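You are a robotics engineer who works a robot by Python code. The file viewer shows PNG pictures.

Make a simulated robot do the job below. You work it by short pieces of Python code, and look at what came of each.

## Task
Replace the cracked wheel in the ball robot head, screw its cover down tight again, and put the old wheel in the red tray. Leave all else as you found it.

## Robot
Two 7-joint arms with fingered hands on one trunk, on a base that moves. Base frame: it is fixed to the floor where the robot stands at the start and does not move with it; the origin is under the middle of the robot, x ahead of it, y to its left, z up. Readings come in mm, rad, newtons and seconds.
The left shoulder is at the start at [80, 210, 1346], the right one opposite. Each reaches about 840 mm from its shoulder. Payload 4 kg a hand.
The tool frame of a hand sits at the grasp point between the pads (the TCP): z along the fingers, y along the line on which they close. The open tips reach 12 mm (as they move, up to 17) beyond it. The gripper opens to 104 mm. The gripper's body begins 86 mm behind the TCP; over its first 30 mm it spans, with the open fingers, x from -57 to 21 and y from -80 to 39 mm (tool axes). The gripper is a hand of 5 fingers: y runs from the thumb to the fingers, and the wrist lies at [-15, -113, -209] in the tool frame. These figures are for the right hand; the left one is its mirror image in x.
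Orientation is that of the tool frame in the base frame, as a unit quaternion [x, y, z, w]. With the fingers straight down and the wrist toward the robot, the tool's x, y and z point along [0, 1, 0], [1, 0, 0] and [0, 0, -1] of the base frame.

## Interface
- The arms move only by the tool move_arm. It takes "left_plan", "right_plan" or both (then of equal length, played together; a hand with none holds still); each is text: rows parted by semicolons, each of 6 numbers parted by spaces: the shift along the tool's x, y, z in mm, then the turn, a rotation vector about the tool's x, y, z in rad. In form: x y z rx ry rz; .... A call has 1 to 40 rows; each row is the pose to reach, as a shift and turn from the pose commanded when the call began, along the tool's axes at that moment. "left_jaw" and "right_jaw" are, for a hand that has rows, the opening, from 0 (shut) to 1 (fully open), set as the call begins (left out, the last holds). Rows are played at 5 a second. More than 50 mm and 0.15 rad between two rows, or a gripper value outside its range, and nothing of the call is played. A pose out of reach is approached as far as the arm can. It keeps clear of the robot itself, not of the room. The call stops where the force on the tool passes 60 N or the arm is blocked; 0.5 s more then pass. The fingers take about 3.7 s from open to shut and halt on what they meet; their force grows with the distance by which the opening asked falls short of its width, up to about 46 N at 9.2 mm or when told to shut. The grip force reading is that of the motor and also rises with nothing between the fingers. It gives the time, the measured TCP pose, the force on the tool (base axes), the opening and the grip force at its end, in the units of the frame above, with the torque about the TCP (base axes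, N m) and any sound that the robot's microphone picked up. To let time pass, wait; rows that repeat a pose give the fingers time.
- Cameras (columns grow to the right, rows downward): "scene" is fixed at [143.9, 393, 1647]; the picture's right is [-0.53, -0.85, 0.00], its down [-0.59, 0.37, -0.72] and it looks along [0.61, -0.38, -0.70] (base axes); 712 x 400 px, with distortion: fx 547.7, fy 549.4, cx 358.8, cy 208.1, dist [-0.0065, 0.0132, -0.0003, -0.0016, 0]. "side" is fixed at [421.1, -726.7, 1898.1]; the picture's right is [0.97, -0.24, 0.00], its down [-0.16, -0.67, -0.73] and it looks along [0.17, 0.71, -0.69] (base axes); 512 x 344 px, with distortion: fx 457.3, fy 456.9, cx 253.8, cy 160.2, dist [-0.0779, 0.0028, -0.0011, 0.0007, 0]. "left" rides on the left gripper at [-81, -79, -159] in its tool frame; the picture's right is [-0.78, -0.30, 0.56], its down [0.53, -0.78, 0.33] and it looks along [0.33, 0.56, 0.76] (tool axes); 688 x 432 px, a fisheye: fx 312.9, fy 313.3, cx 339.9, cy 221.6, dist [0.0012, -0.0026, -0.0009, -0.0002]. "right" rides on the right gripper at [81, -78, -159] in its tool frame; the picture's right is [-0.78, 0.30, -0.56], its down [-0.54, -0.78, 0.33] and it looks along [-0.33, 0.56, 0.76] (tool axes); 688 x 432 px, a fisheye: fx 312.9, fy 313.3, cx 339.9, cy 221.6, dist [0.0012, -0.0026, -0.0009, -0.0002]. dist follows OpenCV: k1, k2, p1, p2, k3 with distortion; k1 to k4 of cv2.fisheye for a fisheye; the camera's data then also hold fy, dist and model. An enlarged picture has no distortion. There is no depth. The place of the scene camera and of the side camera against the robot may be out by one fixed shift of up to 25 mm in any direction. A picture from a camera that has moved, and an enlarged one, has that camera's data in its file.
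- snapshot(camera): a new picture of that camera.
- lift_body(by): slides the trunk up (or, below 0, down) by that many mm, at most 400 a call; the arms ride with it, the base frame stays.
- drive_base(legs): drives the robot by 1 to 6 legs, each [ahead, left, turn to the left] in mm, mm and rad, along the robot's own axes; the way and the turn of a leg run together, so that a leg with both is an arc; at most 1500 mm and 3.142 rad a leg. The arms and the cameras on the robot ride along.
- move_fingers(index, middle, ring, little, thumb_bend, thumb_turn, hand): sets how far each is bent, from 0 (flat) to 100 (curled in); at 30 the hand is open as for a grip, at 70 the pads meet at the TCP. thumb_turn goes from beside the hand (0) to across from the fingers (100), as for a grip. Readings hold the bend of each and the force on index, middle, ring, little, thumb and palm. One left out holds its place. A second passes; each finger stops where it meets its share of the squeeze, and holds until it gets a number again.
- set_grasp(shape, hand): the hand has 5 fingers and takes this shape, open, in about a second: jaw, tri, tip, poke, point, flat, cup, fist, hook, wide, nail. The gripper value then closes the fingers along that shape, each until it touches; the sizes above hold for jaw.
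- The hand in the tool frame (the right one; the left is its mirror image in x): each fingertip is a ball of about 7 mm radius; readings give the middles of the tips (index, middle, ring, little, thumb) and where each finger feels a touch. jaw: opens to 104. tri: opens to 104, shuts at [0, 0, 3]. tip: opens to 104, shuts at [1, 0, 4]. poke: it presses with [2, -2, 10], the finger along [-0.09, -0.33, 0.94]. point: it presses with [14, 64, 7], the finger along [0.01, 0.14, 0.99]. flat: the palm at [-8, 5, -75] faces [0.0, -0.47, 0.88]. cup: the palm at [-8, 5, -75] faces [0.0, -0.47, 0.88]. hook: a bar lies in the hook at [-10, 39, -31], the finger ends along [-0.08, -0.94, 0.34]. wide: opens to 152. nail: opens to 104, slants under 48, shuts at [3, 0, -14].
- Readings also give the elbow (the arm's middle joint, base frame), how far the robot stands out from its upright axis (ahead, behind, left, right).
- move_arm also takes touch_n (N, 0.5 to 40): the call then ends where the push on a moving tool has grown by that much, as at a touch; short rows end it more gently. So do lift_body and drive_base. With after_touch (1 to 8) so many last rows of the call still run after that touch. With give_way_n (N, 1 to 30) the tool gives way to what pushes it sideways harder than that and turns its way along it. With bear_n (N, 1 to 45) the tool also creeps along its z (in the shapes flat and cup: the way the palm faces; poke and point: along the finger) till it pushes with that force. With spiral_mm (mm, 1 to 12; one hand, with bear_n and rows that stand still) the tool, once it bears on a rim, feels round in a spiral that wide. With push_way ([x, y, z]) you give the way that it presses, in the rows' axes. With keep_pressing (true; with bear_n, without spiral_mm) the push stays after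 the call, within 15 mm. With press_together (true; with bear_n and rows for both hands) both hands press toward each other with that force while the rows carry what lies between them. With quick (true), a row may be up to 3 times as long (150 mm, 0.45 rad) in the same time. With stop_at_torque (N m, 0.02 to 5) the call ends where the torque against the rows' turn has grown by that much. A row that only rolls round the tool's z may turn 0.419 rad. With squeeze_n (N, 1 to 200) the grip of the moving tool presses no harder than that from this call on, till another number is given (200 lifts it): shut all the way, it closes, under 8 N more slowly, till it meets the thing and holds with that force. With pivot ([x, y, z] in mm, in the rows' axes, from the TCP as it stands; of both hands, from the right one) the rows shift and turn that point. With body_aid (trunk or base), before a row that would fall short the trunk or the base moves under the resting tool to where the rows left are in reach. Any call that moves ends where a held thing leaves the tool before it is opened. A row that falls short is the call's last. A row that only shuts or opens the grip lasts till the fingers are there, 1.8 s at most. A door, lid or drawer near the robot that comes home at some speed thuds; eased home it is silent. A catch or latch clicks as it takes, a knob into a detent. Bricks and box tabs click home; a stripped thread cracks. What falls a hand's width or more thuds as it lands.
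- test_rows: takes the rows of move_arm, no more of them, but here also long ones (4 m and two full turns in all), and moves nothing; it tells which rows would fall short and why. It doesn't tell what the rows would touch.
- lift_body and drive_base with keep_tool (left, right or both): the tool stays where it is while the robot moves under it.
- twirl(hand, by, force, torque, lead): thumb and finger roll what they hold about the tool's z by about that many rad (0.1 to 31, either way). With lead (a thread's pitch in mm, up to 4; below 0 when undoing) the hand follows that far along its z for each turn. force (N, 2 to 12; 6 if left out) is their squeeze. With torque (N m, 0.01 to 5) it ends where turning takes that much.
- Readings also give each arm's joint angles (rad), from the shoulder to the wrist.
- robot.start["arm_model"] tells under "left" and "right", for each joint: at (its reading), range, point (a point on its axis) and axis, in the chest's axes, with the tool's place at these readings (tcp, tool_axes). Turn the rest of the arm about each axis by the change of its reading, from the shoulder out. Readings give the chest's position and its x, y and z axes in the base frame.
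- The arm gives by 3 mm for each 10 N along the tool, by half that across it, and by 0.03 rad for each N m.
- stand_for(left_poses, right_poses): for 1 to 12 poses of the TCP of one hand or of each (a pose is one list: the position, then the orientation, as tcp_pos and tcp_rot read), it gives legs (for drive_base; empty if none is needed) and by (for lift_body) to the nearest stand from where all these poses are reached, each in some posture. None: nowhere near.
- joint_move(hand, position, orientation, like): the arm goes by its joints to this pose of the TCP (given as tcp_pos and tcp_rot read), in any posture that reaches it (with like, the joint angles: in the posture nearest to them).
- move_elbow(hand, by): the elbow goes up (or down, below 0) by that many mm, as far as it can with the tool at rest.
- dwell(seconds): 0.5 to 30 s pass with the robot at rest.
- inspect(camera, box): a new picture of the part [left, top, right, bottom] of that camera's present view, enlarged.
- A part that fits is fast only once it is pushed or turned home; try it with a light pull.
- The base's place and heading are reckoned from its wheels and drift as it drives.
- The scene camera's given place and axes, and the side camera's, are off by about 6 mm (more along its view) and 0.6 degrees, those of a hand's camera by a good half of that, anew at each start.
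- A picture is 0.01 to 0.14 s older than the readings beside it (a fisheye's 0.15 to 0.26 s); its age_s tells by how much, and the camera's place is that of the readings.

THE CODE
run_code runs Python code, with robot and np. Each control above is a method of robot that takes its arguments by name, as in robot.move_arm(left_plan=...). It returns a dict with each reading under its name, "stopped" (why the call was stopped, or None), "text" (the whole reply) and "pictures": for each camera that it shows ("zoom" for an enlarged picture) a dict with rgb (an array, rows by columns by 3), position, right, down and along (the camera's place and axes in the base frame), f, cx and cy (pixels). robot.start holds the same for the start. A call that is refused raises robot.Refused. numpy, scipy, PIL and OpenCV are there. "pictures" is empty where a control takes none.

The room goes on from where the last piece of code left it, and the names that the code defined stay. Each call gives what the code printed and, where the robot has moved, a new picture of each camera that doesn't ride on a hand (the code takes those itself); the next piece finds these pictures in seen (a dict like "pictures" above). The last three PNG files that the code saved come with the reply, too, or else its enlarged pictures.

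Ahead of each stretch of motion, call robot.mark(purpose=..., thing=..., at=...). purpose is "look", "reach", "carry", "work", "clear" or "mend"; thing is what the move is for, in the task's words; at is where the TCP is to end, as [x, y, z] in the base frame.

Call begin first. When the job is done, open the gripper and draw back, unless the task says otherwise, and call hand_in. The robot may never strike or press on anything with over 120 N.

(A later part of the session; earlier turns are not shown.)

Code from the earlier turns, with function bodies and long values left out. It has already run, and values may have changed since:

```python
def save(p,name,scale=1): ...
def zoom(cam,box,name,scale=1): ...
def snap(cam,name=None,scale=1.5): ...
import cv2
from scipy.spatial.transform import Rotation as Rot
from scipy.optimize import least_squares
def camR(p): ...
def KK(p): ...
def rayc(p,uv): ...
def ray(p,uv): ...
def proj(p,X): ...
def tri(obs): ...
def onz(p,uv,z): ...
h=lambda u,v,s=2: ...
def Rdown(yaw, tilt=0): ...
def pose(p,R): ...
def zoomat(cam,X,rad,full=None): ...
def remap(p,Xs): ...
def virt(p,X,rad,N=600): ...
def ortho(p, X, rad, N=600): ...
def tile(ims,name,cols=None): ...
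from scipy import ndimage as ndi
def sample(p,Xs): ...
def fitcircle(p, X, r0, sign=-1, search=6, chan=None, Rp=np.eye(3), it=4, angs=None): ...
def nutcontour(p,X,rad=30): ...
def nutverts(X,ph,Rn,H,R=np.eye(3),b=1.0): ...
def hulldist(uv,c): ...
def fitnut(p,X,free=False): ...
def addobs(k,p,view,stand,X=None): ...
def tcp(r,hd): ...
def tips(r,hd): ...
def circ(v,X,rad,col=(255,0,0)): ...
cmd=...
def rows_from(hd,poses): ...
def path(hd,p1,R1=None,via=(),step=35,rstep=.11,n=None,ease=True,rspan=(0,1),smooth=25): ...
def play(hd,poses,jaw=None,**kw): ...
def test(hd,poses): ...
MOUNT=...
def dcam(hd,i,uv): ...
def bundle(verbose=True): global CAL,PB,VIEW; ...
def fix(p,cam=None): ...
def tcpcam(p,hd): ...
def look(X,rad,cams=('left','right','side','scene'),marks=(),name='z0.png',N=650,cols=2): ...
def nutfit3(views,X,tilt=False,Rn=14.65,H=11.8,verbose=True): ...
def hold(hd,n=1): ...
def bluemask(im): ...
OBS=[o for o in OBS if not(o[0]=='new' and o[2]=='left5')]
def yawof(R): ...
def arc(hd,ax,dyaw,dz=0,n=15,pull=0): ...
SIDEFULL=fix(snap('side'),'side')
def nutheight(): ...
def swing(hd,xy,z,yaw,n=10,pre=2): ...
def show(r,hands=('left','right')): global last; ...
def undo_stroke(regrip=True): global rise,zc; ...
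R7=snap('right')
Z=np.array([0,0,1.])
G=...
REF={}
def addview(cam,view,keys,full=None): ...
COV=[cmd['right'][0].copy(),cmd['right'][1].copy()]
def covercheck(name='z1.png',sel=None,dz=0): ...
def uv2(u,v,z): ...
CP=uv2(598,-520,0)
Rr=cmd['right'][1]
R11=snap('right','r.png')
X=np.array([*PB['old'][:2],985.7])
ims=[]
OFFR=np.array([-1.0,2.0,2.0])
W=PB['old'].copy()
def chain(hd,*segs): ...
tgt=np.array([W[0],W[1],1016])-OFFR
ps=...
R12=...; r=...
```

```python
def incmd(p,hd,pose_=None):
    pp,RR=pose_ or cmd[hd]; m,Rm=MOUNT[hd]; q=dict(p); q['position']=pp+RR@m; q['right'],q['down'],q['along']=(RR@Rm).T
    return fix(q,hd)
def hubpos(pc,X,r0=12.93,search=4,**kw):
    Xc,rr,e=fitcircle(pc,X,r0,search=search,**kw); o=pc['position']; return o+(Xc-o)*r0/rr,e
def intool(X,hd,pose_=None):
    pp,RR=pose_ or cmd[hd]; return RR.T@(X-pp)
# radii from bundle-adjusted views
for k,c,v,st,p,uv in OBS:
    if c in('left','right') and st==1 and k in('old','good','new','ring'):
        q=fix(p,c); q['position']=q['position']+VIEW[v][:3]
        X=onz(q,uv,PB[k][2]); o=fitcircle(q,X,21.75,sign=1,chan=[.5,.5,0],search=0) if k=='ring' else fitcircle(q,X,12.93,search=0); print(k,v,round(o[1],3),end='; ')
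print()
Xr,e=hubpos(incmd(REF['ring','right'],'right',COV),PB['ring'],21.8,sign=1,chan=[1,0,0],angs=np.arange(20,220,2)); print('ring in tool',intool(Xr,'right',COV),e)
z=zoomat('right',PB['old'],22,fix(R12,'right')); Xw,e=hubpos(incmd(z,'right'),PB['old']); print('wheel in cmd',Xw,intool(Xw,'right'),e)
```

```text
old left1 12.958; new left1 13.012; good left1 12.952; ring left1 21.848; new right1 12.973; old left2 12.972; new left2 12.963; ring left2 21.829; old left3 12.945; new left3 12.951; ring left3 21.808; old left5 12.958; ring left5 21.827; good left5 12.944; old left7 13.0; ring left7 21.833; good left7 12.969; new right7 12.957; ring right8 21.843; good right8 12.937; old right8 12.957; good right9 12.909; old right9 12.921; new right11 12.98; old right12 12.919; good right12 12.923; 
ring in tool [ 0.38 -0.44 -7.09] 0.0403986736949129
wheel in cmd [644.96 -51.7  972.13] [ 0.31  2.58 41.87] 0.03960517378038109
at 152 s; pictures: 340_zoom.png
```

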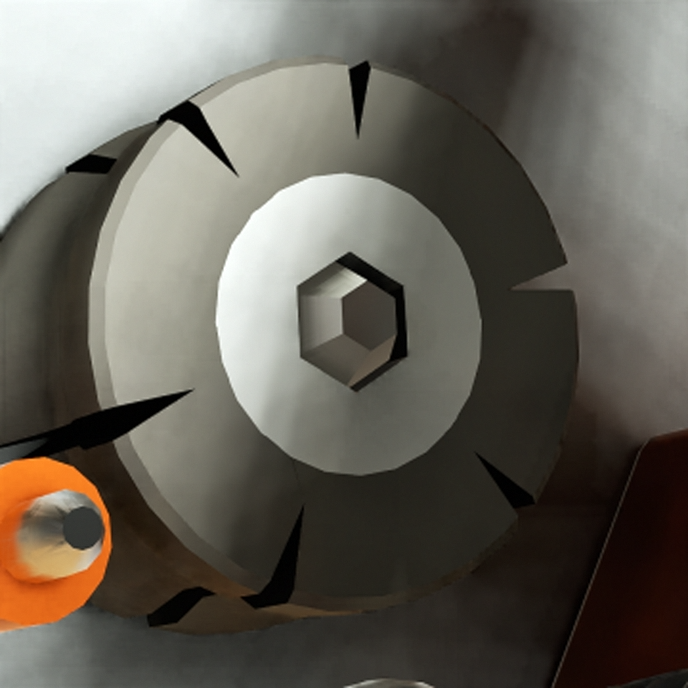

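```python
r=play('right',path('right',[645.1,-50.7,965.0],via=[[645.1,-50.7,1000]],step=15,smooth=8),jaw=60/104)
if not r['stopped'] and np.linalg.norm(r['right_force'])<3:
    r=play('right',hold('right',1),jaw=0,squeeze_n=16); print(r['right_fingertips'],r.get('right_touch'))
WH=[cmd['right'][0].copy(),cmd['right'][1].copy()]
R13=snap('right'); z=zoomat('right',PB['old'],26,fix(R13,'right')); REF['oldgrip']=z
def hexfit(pc,X,R0=5.9,Rp=np.eye(3)):
    t=np.radians(np.arange(0,360,2.)); U=np.outer(np.cos(t),Rp[:,0])+np.outer(np.sin(t),Rp[:,1]); best=None
    for ph in np.arange(0,60,.25):
        rr=R0*np.cos(np.pi/6)/np.cos((t-np.radians(ph))%(np.pi/3)-np.pi/6)
        a=sample(pc,X+U[None]*(rr[None,:,None]+np.array([-.15,.15])[:,None,None])).mean(-1)
        s=(a[1]-a[0]).mean()
        if best is None or s>best[0]: best=(s,ph)
    return best
pc=incmd(z,'right'); Xw,e=hubpos(pc,PB['old'],12.95); print('wheel in cmd',Xw,intool(Xw,'right'),e,[(R0,hexfit(pc,Xw,R0)) for R0 in (5.8,5.9,6.0,6.1)])
SHAFTCMD=Xw.copy()
V13=look([645,-52,970],55,N=500)
```

```text
t 153.5 right pos [642.  -48.1 967.1] yaw 113.2 z [-0.002, -0.002] F [-0.4, 0.4, 0.4] T [0.03, 0.0, -0.01] w 59.4 g 0.1 ff [0.1, 0.0, 0.0, 0.1, 0.1, 0.1] 
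  meas-cmd [-3.1  2.6  2.1] [-0.14  0.09  0.18]
t 155.4 right pos [642.1 -47.8 967.3] yaw 113.2 z [-0.002, -0.002] F [-0.08, 0.12, -0.03] T [0.02, -0.03, -0.02] w 37.3 g 16.1 ff [8.0, 7.0, 0.0, 0.0, 15.4, 0.0] 
  meas-cmd [-3.   2.9  2.3] [-0.14  0.09  0.18]
[[9.3, 22.4, 4.8], [-8.4, 22.0, 3.9], [-24.6, -6.6, -60.7], [-35.2, -7.7, -66.2], [-0.1, -32.6, 2.5]] [[6.9, 18.3, 3.7], [-7.8, 17.5, 4.3], None, None, [0.4, -28.2, 3.3]]
wheel in cmd [646.44 -54.37 972.19] [ 0.2  -3.9  -7.19] 0.03966850062608973 [(5.8, (np.float64(10.027777777777777), np.float64(27.0))), (5.9, (np.float64(14.588888888888889), np.float64(24.25))), (6.0, (np.float64(25.933333333333334), np.float64(20.0))), (6.1, (np.float64(30.412962962962965), np.float64(19.75)))]
at 155 s; pictures: scene, side, z0.png
```

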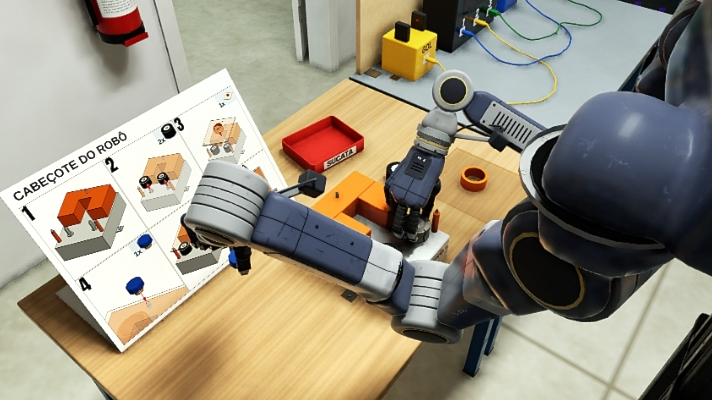

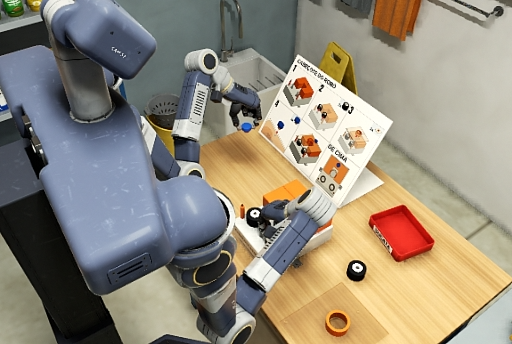

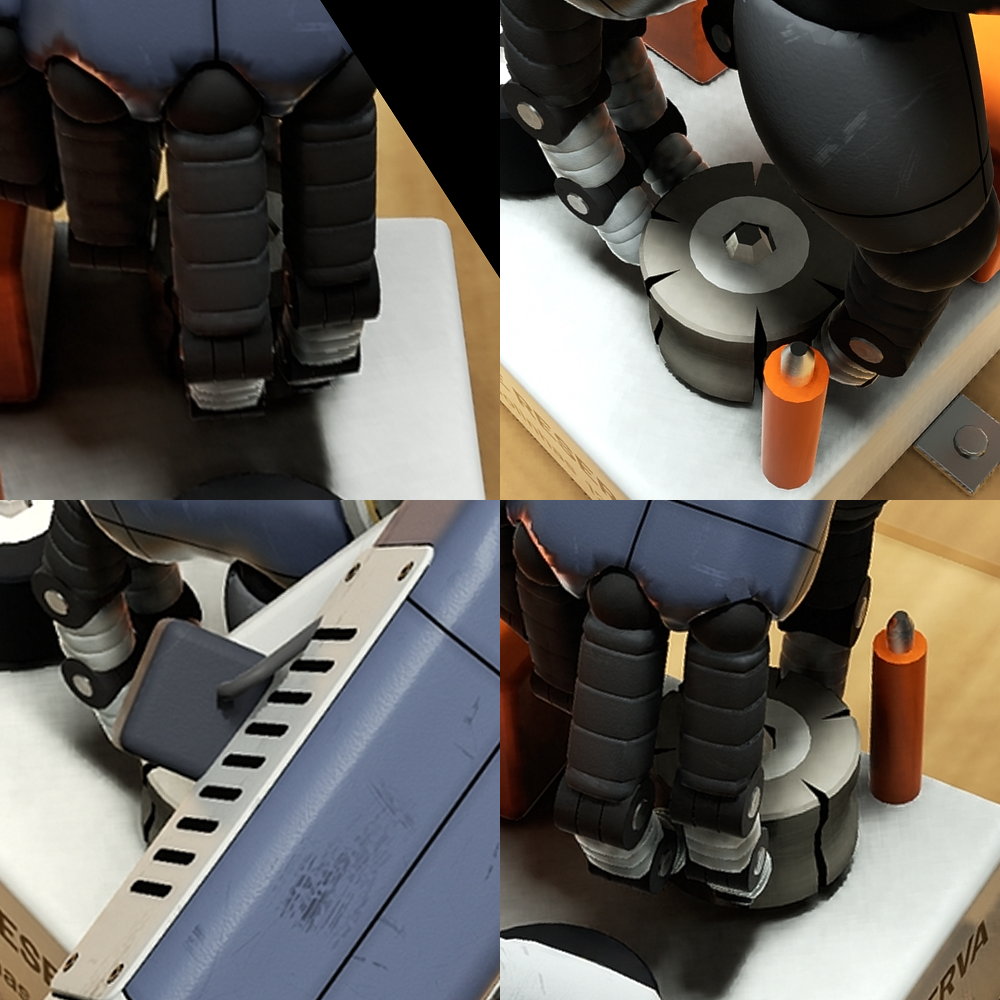

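```python
import time
z=zoomat('right',PB['old'],26,fix(snap('right'),'right')); pc=incmd(z,'right'); Xw,e=hubpos(pc,PB['old'],12.95); print(Xw,[(R0,hexfit(pc,Xw,R0)) for R0 in (6.1,6.2)]); REF['oldgrip']=z; SHAFTCMD=Xw.copy()
REF['pinRgrip']=zoomat('right',G['pinR'],15,fix(snap('right'),'right'))
robot.mark(purpose='work',thing='cracked wheel',at=[643,-49,1005])
p0,Rr=cmd['right'][0].copy(),cmd['right'][1].copy()
r=play('right',[(p0+dz*Z,Rr) for dz in (1,3,6,10,15,20,25,30,35,40)],touch_n=20); print(r['right_fingertips'])
time.sleep(.6)
V14=look([645,-52,985],55,N=500)
```

```text
[646.44 -54.38 972.2 ] [(6.1, (np.float64(31.140740740740743), np.float64(19.75))), (6.2, (np.float64(22.585185185185185), np.float64(19.0)))]
t 157.9 right pos [ 643.1  -48.3 1006.5] yaw 113.2 z [-0.002, -0.002] F [-0.1, 0.3, -0.5] T [0.03, 0.0, 0.0] w 36.9 g 15.8 ff [8.8, 7.3, 0.0, 0.1, 16.1, 0.0] 
  meas-cmd [-2.   2.4  1.5] [-0.14  0.09  0.18]
[[9.3, 22.4, 4.8], [-8.4, 22.0, 3.9], [-24.2, -4.9, -65.0], [-37.2, -5.8, -70.9], [-0.1, -32.6, 2.5]]
at 158 s; pictures: scene, side, z0.png
```

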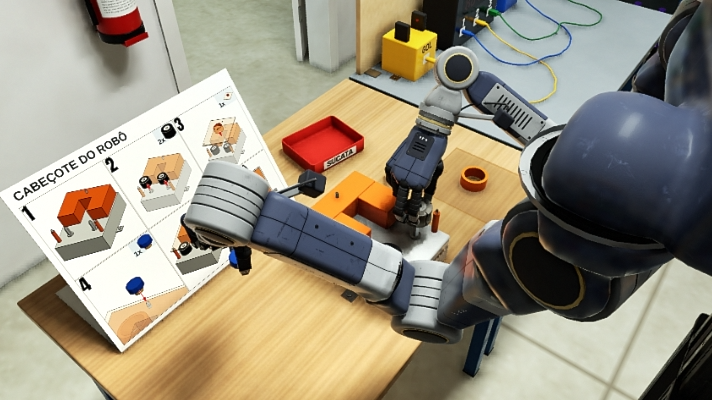

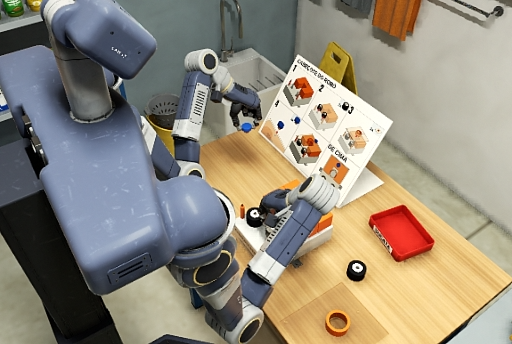

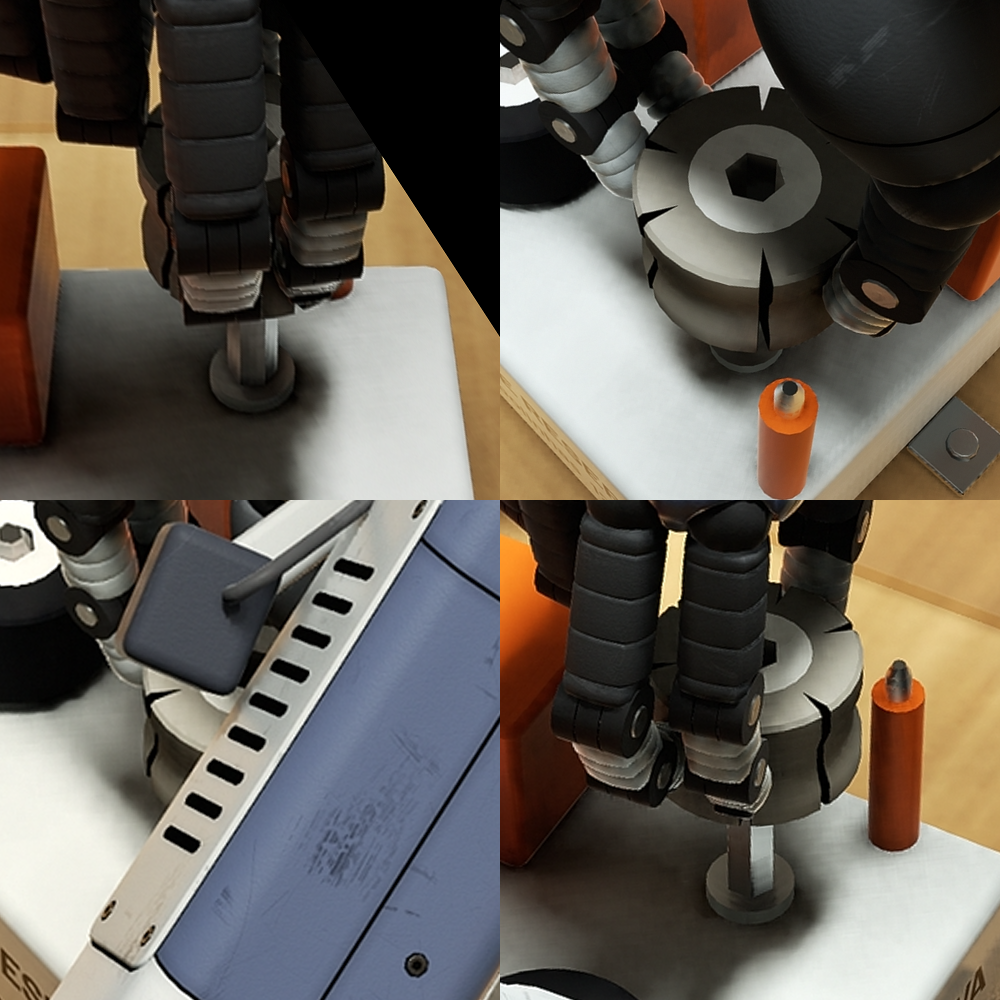

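```python
REF['hover_old']=V14
rf=fix(R7,'right'); cs=np.array([onz(rf,h(*uv,1.5),912) for uv in [(284,258),(363,195),(465,293),(396,371)]]); print(cs,cs.mean(0))
TP=np.array([cs.mean(0)[0]+1,cs.mean(0)[1]-2,0])
robot.mark(purpose='carry',thing='cracked wheel',at=[float(TP[0]),float(TP[1]),905])
ps=chain('right',lambda:path('right',TP+918*Z,Rdown(40),via=[[646,-51,1048],[800,-70,1045],TP+[-8,0,1000]],step=42,rstep=.14,rspan=(.08,.85),smooth=30))
ps+=[(TP+z*Z,Rdown(40)) for z in (911,907,905)]
print(np.array([[*p,yawof(R)] for p,R in ps])[:6]); t=robot.test_rows(right_plan=rows_from('right',ps))['text']; print(t)
if t.startswith('every row'):
    r=play('right',ps)
    for i in range(6):
        if r['right_force'][2]>0.8 or r['stopped']: break
        r=play('right',[(cmd['right'][0]-1.7*Z,Rdown(40))])
    print(cmd['right'][0]); time.sleep(.6)
    V15=look(TP+900*Z,100,cams=('right','side'),N=600)
    V15b=look(PB['old']-12*Z,25,cams=('left','scene','side'),name='z1.png',N=500,cols=3)
```

```text
[[ 941.38   -2.81  912.  ]
 [1052.81   14.82  912.  ]
 [1076.22 -129.77  912.  ]
 [ 959.57 -144.66  912.  ]] [1007.5   -65.61  912.  ]
[[ 645.61  -50.83 1020.22  113.  ]
 [ 649.19  -51.35 1038.35  113.  ]
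 [ 666.8   -53.56 1046.99  108.22]
 [ 696.78  -57.26 1047.01  102.22]
 [ 730.74  -61.45 1046.35   95.54]
 [ 767.24  -65.95 1045.62   88.37]]
every row is in reach
right fingertips at the last pose, as now bent (base frame): [[1018.0, -45.0, 902.0], [1030.0, -59.0, 902.0], [1020.0, -88.0, 971.0], [1026.0, -98.0, 977.0], [982.0, -88.0, 903.0]]
t 161.9 right pos [1008.4  -65.6  907.4] yaw 40.0 z [-0.002, -0.004] F [-1.2, -0.5, 1.4] T [0.0, 0.01, 0.0] w 37.7 g 11.2 ff [6.5, 5.8, 0.1, 0.0, 12.1, 0.0] 
  meas-cmd [-0.1   2.01  2.4 ] [-0.21  0.1   0.05]
[1008.5   -67.61  905.  ]
at 162 s; pictures: scene, side, z0.png, z1.png
```

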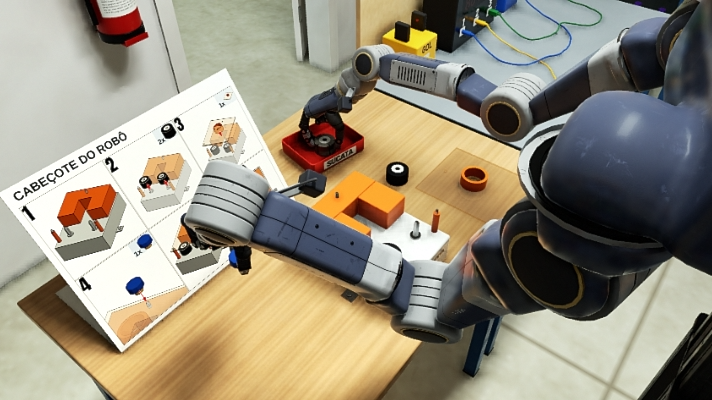

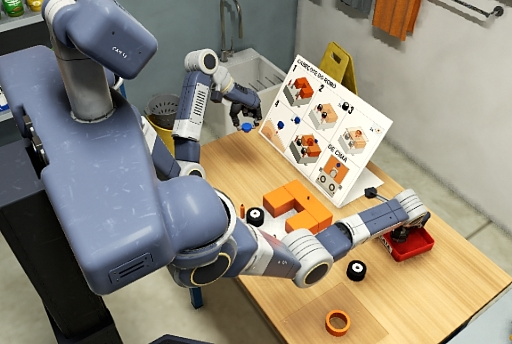

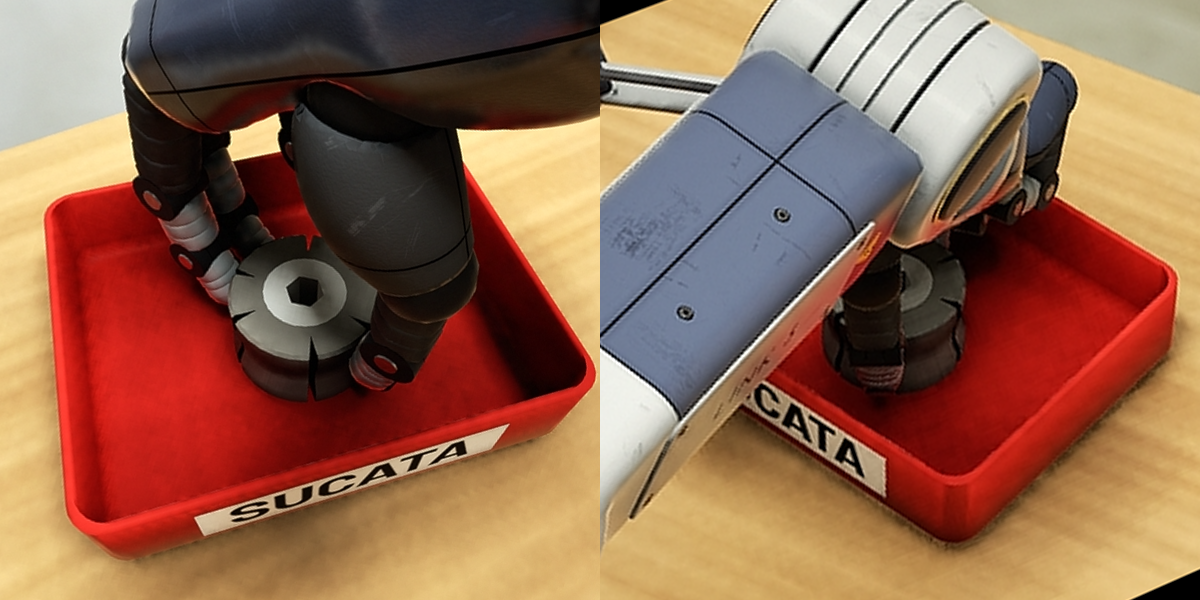

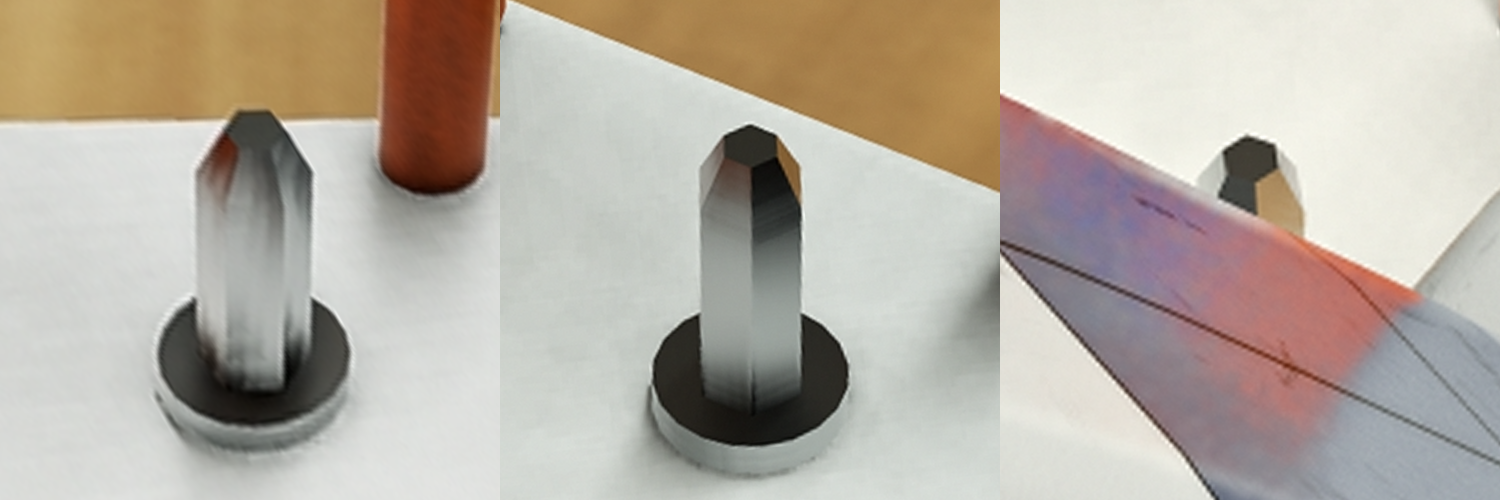

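```python
robot.mark(purpose='clear',thing='cracked wheel',at=[1008,-66,960])
r=play('right',hold('right',1),jaw=59/104)
if r['right_gripper_width']>55 and max(r['right_finger forces'])<1:
    N=PB['new']; OFFR=np.array([-1.5,2.0,1.8])
    robot.mark(purpose='reach',thing='new wheel',at=[float(N[0]),float(N[1]),902])
    tgt=np.array([N[0],N[1],940])-OFFR
    ps=path('right',tgt,Rdown(86),via=[TP+975*Z,tgt+[8,4,30]],step=36,rstep=.14,rspan=(.15,.9),smooth=25)
    r=play('right',ps); time.sleep(1.0)
    R16=snap('right','r.png'); z=zoomat('right',N,24,fix(R16,'right')); pc=incmd(z,'right'); Xn,e=hubpos(pc,N-OFFR,12.95)
    print(Xn,intool(Xn,'right'),e,hexfit(pc,Xn,6.1),tcpcam(R16,'right')[0]-cmd['right'][0])
```

```text
t 163.4 right pos [1006.8  -64.9  905.7] yaw 40.0 z [-0.003, -0.005] F [0.26, -0.12, 0.35] T [-0.03, 0.0, -0.04] w 59.5 g 0.1 ff [0.0, 0.0, 0.0, 0.0, 0.0, 0.1] 
  meas-cmd [-1.7   2.71  0.7 ] [-0.31  0.15  0.05]
t 166.1 right pos [ 840.1 -153.1  938.5] yaw 85.9 z [-0.004, 0.0] F [0.0, -0.8, -0.3] T [0.0, -0.02, 0.04] w 59.5 g 0.1 ff [0.0, 0.0, 0.0, 0.1, 0.0, 0.1] 
  meas-cmd [-2.08  1.69  0.3 ] [ 0.01  0.23 -0.13]
[ 841.11 -154.    904.77] [ 1.13  0.72 33.43] 0.03914579049655753 (np.float64(154.50370370370368), np.float64(52.0)) [-2.08  1.35  0.51]
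at 166 s; pictures: scene, side, r.png
```

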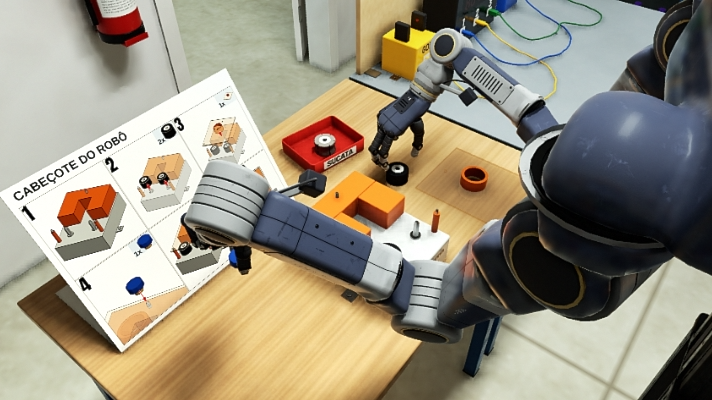

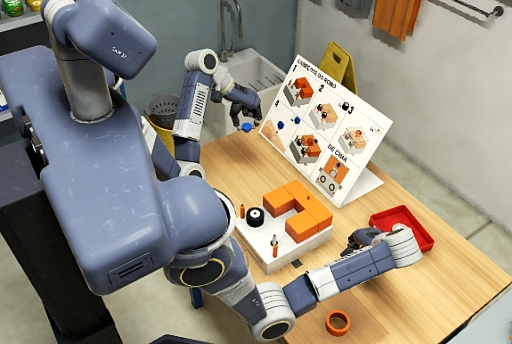

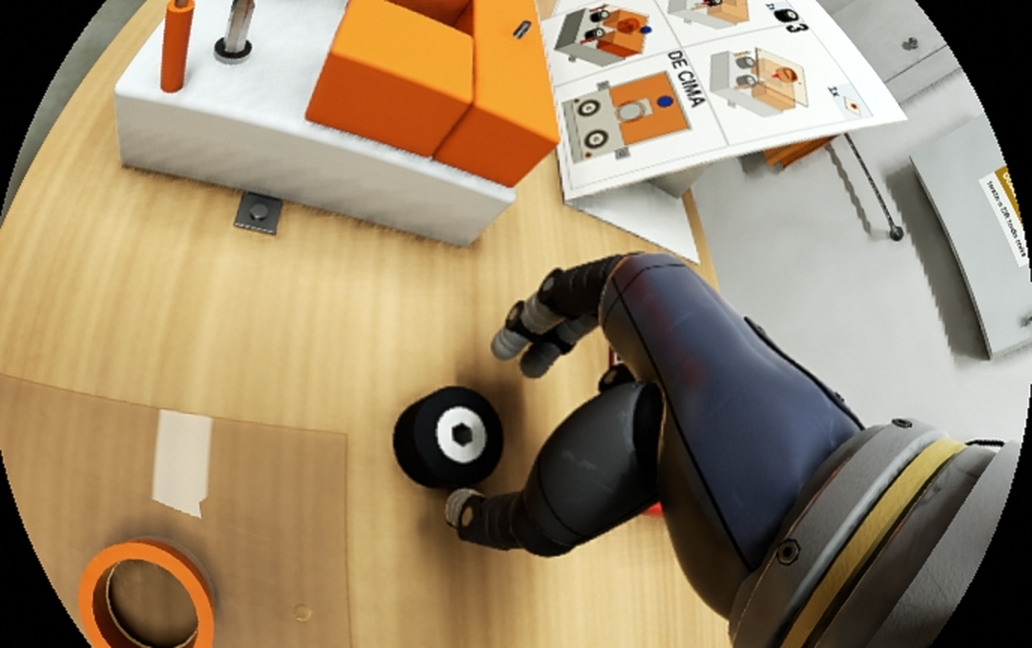

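```python
rr=robot.snapshot(camera='right'); R16=rr['pictures']['right']; print(rr['text'][:300],R16['age_s'])
z=zoomat('right',N,24,fix(R16,'right')); pc=incmd(z,'right'); Xn,e=hubpos(pc,N-OFFR,12.95)
print(Xn,intool(Xn,'right'),e,hexfit(pc,Xn,6.1),tcpcam(R16,'right')[0]-cmd['right'][0]); print(fitcircle(pc,N-[0,0,1],12.95))
T=tips(last,'right')
V16=look(N+10*Z,55,marks=[(T[0],7),(T[1],7),(T[4],7),(PB['new'],1)],cams=('right','scene'))
```

```text
taken 0.227
[ 841.1  -154.01  904.8 ] [ 1.13  0.71 33.4 ] 0.040047328488507894 (np.float64(165.39814814814812), np.float64(51.75)) [-2.08  1.35  0.51]
(array([ 839.4 , -155.42,  908.62]), np.float64(12.691003530965894), np.float64(0.03956186456465005))
at 166 s; pictures: z0.png
```

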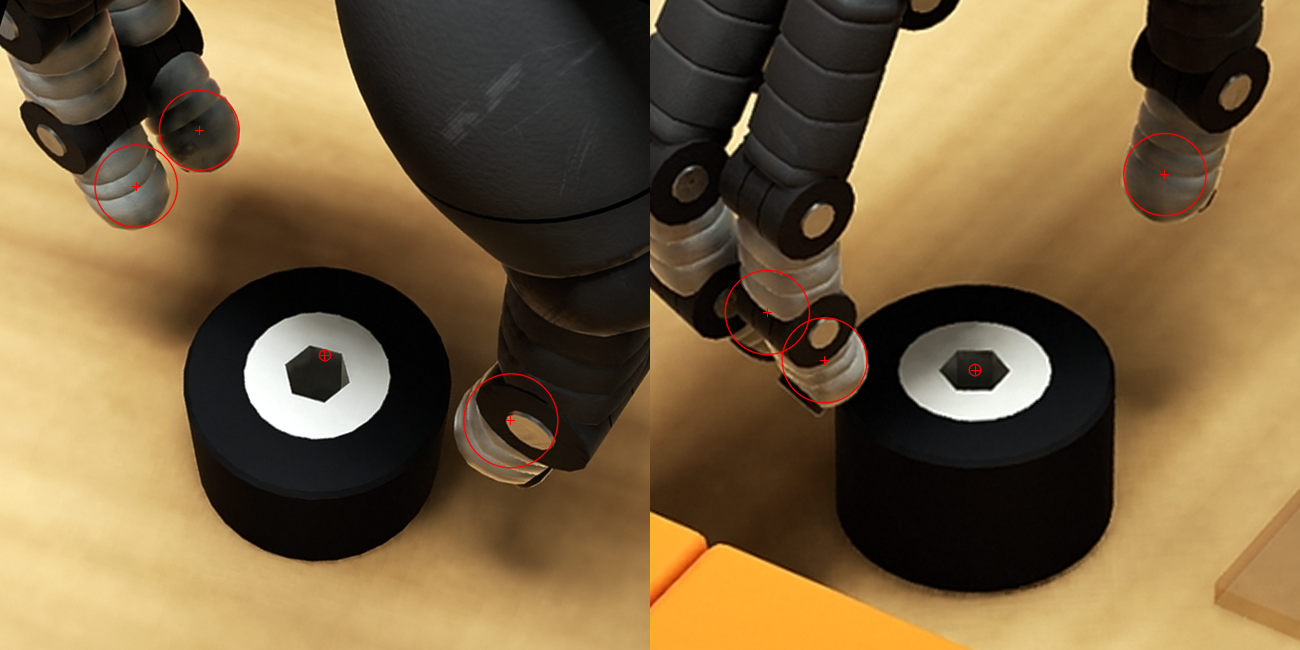

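```python
r=play('right',path('right',[843.0,-153.9,901.8],Rdown(85),step=15))
r=play('right',hold('right',1),jaw=0,squeeze_n=16); print(r['right_fingertips'],r.get('right_touch'))
def wheelinhand(verbose=True):
    pp,RR=cmd['right']; full=snap('right'); X0=pp+RR@[0,-1,-7]
    z=zoomat('right',X0,26,incmd(full,'right')); pc=incmd(z,'right'); X,e=hubpos(pc,X0,12.95,search=5); hx=hexfit(pc,X,6.1)
    if verbose: print('wheel cmd',X,'tool',intool(X,'right'),'e %.3f'%e,'hex',hx)
    return X,hx[1],z
Xn,hx,z=wheelinhand(); save(z,'z0.png')
```

```text
t 167.3 right pos [ 843.  -151.5  901.1] yaw 85.3 z [-0.002, 0.002] F [1.4, 0.2, 0.3] T [-0.04, -0.02, 0.01] w 59.5 g 0.1 ff [0.0, 0.0, 0.0, 0.1, 0.1, 0.0] 
  meas-cmd [ 0.   2.4 -0.7] [0.12 0.11 0.3 ]
t 169.0 right pos [ 843.1 -151.5  901.4] yaw 85.3 z [-0.002, 0.002] F [-0.05, 0.19, -0.02] T [-0.01, 0.04, -0.02] w 37.7 g 16.0 ff [7.9, 7.0, 0.1, 0.1, 14.9, 0.0] 
  meas-cmd [ 0.1  2.4 -0.4] [0.12 0.11 0.3 ]
[[9.4, 26.7, 3.4], [-8.4, 25.3, 4.0], [-24.8, -6.8, -61.0], [-36.0, -7.1, -67.6], [-0.4, -28.9, 2.9]] [[7.8, 22.3, 4.1], [-6.9, 20.8, 3.8], None, None, [0.6, -23.5, 3.7]]
wheel cmd [ 840.43 -153.87  909.16] tool [ 2.57 -0.2  -7.36] e 0.041 hex (np.float64(90.48703703703704), np.float64(50.75))
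at 169 s; pictures: scene, side, z0.png
```

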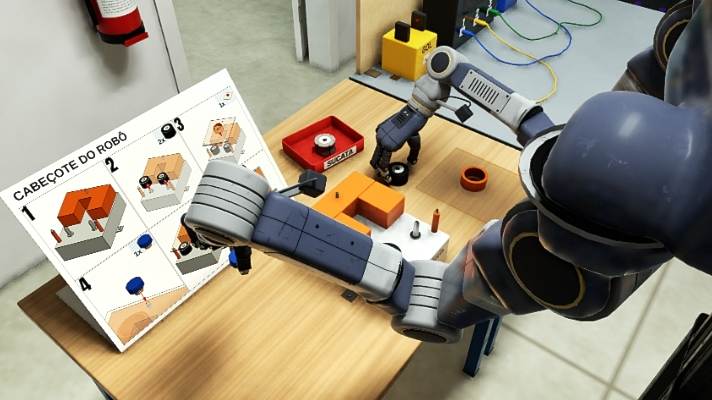

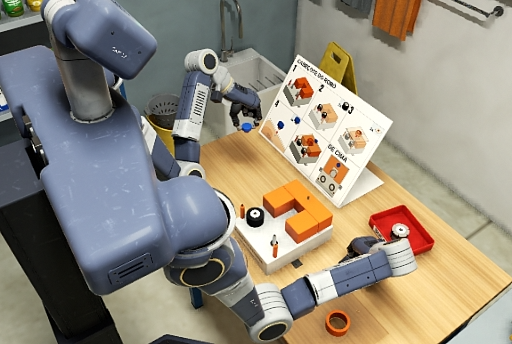

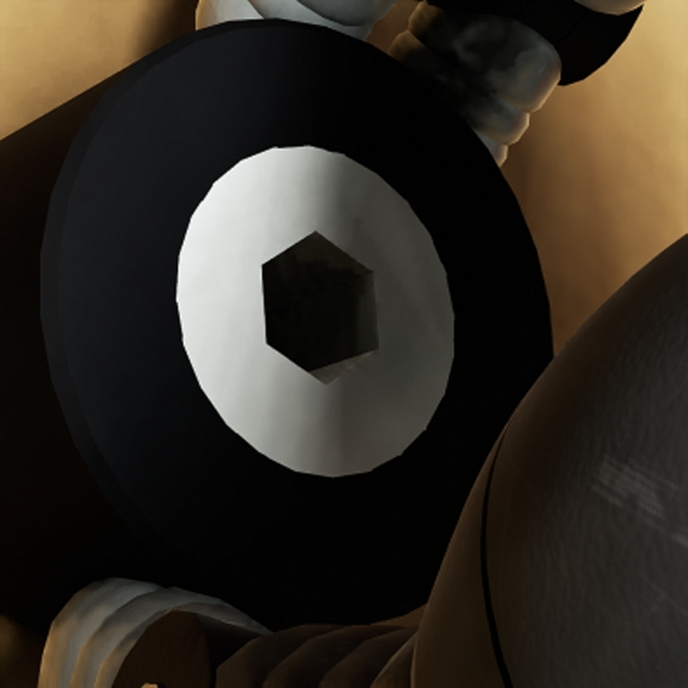

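```python
wt=intool(Xn,'right'); Rw=Rdown(114.2)
tgt=np.array([646.0,-53.5,972.2+35])-Rw@wt; print(tgt)
robot.mark(purpose='carry',thing='new wheel',at=[float(tgt[0]-2),float(tgt[1]+2),967])
ps=chain('right',lambda:path('right',tgt+12*Z,Rw,via=[cmd['right'][0]+[-5,-3,135],tgt+[2,0,52]],step=40,rspan=(.15,.8),smooth=28))
ps+=[(tgt+4*Z,Rw),(tgt+1*Z,Rw),(tgt,Rw)]
print(np.array([p for p,R in ps]))
r=play('right',ps)
r=robot.dwell(seconds=.5); show(r,('right',))
Xn,hx,z=wheelinhand()
R17=snap('right'); ims=[]
for zz,ps_ in((REF['pinRgrip'],WH),(zoomat('right',G['pinR'],15,fix(R17,'right')),cmd['right'])):
    pc=incmd(zz,'right',ps_); ims.append(ortho(pc,[637,-91,984.2],12,480)); print(fitcircle(pc,[637,-91,984.2],5.9,sign=-1,chan=[1,0,-1],search=4,angs=np.arange(-20,150,3)))
tile(ims,'z1.png')
V17=look([645,-52,980],45,N=600,cams=('left','right','scene','side'))
```

```text
[648.26 -52.27 999.84]
[[ 842.41 -154.25  917.75]
 [ 841.56 -154.77  940.74]
 [ 840.49 -155.4   969.48]
 [ 839.23 -156.12 1002.67]
 [ 832.21 -153.48 1032.76]
 [ 802.54 -137.14 1039.63]
 [ 768.56 -118.2  1042.36]
 [ 735.12  -99.57 1045.04]
 [ 703.36  -81.86 1047.59]
 [ 674.5   -65.78 1049.77]
 [ 654.38  -54.74 1045.34]
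 [ 649.26  -52.39 1027.53]
 [ 648.26  -52.27 1011.84]
 [ 648.26  -52.27 1003.84]
 [ 648.26  -52.27 1000.84]
 [ 648.26  -52.27  999.84]]
t 172.5 right pos [ 647.1  -51.8 1001. ] yaw 114.1 z [-0.004, 0.001] F [-0.6, 0.3, -1.1] T [0.0, 0.0, 0.02] w 37.5 g 15.5 ff [8.2, 6.8, 0.1, 0.0, 14.9, 0.0] 
  meas-cmd [-1.16  0.47  1.16] [ 0.06  0.25 -0.07]
t 173.0 right pos [ 647.   -51.8 1001. ] yaw 114.0 z [-0.004, 0.001] F [0.0, 0.02, -0.42] T [0.02, 0.02, -0.02] w 37.6 g 15.6 ff [8.3, 7.0, 0.0, 0.0, 15.2, 0.0] 
wheel cmd [ 645.93  -54.34 1007.28] tool [ 2.98 -0.93 -7.44] e 0.076 hex (np.float64(64.58703703703705), np.float64(19.5))
(array([638.15, -91.64, 984.2 ]), np.float64(5.87963516878041), np.float64(0.03938247980184606))
(array([637.51, -90.86, 984.2 ]), np.float64(5.90011896618157), np.float64(0.039437431960662295))
at 173 s; pictures: scene, side, z1.png, z0.png
```

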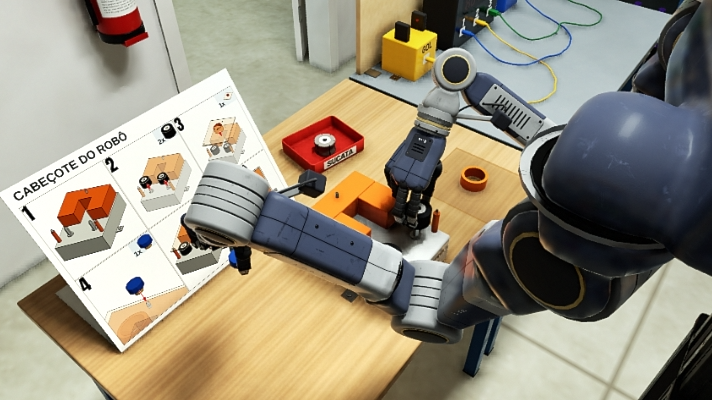

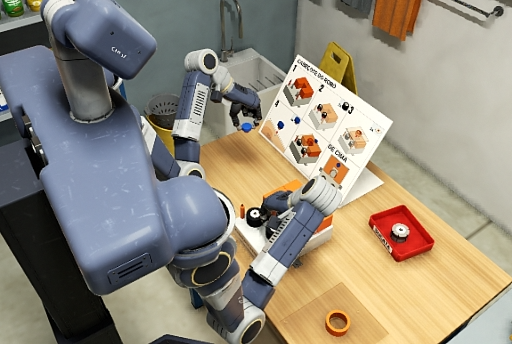

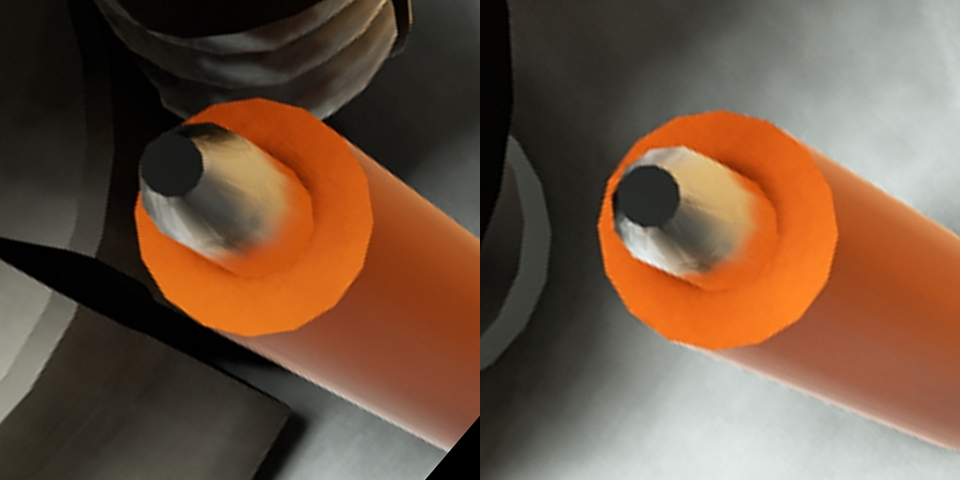

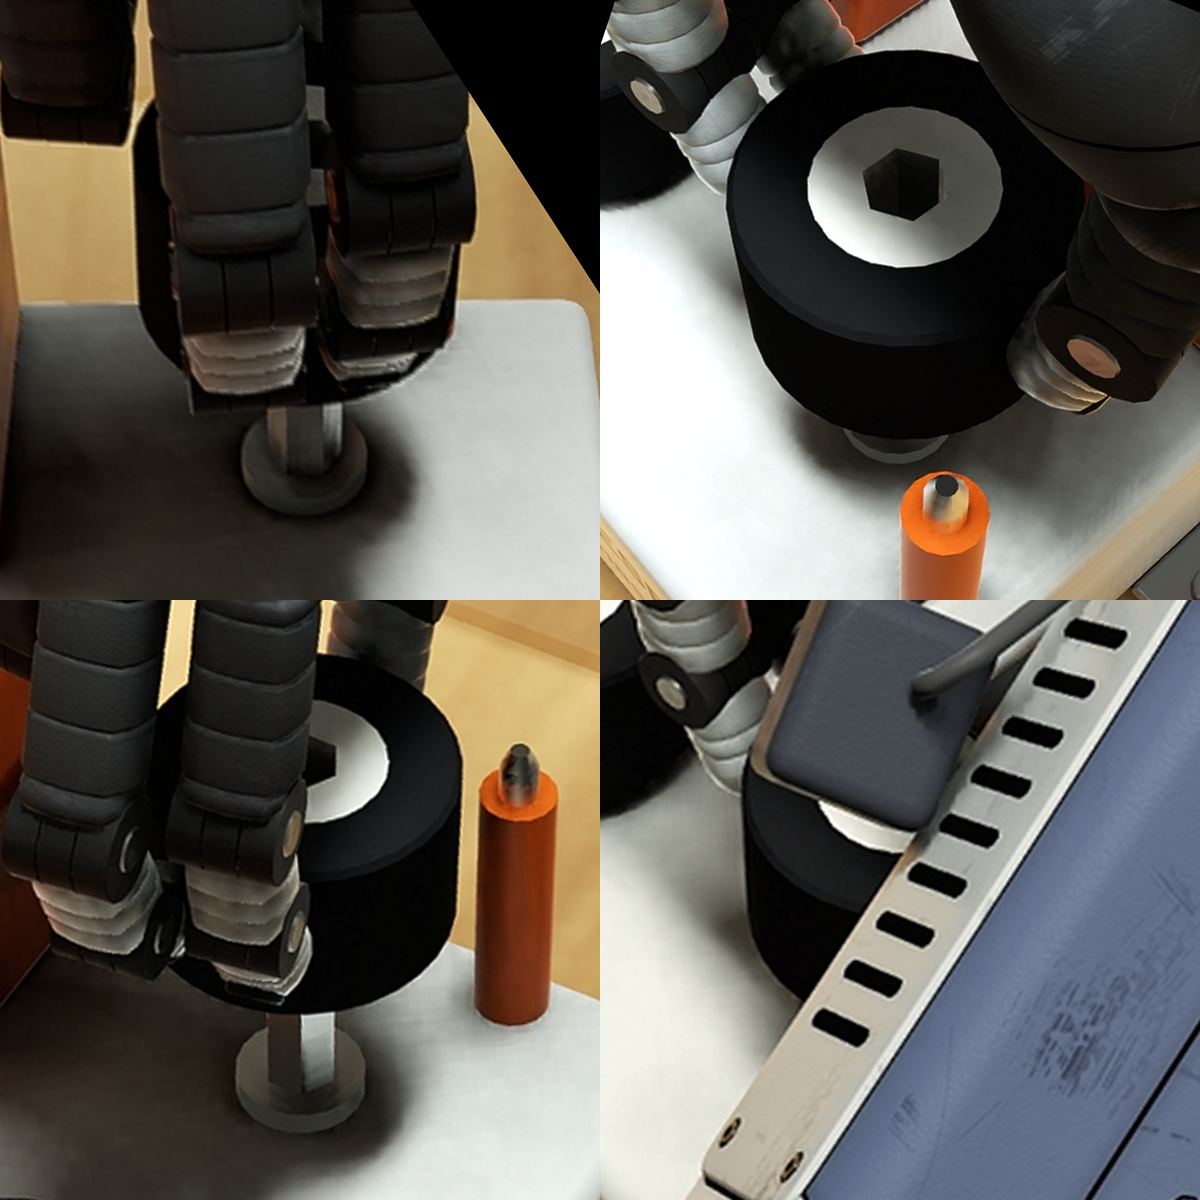

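```python
def edgepts(p,X,r,angs,sign=-1,w=1.2,chan=None,Rp=np.eye(3)):
    t=np.radians(angs); U=np.outer(np.cos(t),Rp[:,0])+np.outer(np.sin(t),Rp[:,1]); rr=np.arange(r-w,r+w,.02)
    im=sample(p,X+U[:,None,:]*rr[None,:,None]); im=im.mean(-1) if chan is None else im@np.array(chan,float)
    d=sign*ndi.gaussian_filter1d(im,6,axis=1,order=1,mode='nearest'); ok=d.max(1)>.25*np.median(d.max(1))
    E=(X+U*rr[d.argmax(1)][:,None])[ok]-p['position']; return E/np.linalg.norm(E,axis=1)[:,None]
def circle3d(o,sets,X0):
    def f(q):
        n=Rot.from_rotvec(np.radians([q[3],q[4],0])).apply(Z); out=[]
        for D,rad,dz in sets:
            c=q[:3]+dz*n; s=((c-o)@n)/(D@n); out+=list(np.linalg.norm(o+D*s[:,None]-c,axis=1)-rad)
        return np.array(out)
    s=least_squares(f,np.r_[X0,0,0],loss='cauchy',f_scale=.08); return s.x,np.median(abs(s.fun))
pc=incmd(z,'right'); print(circle3d(pc['position'],[(edgepts(pc,Xn,12.95,np.arange(0,360,1.)),12.95,0)],Xn))
pc0=incmd(REF['oldgrip'],'right',WH); print(circle3d(pc0['position'],[(edgepts(pc0,SHAFTCMD,12.95,np.arange(0,360,1.)),12.95,0)],SHAFTCMD))
pc=incmd(V17['right']['raw'],'right')
print('bottom',fitcircle(pc,Xn-27*Z,23.9,sign=1,search=3,angs=np.arange(180,290,2)))
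print('collar',fitcircle(pc,[645.8,-53.6,941.2],9.95,sign=1,search=3,angs=np.arange(200,290,2)))
```

```text
(array([ 646.07,  -53.94, 1006.66,    0.19,   -1.38]), np.float64(0.034415168240686356))
(array([646.48, -54.3 , 972.07,   0.21,   0.13]), np.float64(0.02983099998778105))
bottom (array([645.77, -55.7 , 980.28]), np.float64(23.276606539140424), np.float64(0.03875377980889638))
collar (array([645.48, -52.98, 941.2 ]), np.float64(9.993844214570457), np.float64(0.03867575759694297))
at 173 s; pictures: none, as the robot has not moved
```

```python
p0,R0_=cmd['right'][0].copy(),cmd['right'][1].copy()
Q=Rot.from_rotvec(np.radians([0,1.2,0.4])).as_matrix(); c=np.array([646.4,-53.9,993.])
p1=c+Q@(p0-c)+[-.7,.45,0]; R1_=Q@R0_
robot.mark(purpose='work',thing='new wheel',at=[646.5,-51.5,966])
zs=[2,4,6,8,10,12,14,17,21,25,29,32,34,35.5,37,38]
r=play('right',[(p1-dz*Z,R1_) for dz in zs],touch_n=6)
V18=look([645,-52,965],45,N=600,cams=('left','right','scene','side'))
```

```text
t 176.8 right pos [645.3 -50.8 966.4] yaw 114.5 z [-0.018, -0.004] F [-1.1, 0.2, 1.7] T [0.0, 0.05, -0.01] w 37.5 g 16.7 ff [9.3, 8.0, 0.0, 0.0, 15.8, 0.0] STOPPED: stopped in row 16 (right hand): the force on the tool changed by as much as was asked; the commanded pose now lies on the row's line, as far along as the tool got
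  + stopped in row 16 (right hand) the force on the tool changed by as much as was asked; the commanded pose now lies on the row's line, as far along as the tool got
  meas-cmd [-2.39  1.01  4.6 ] [-0.22 -0.19 -0.11]
at 177 s; pictures: scene, side, z0.png
```

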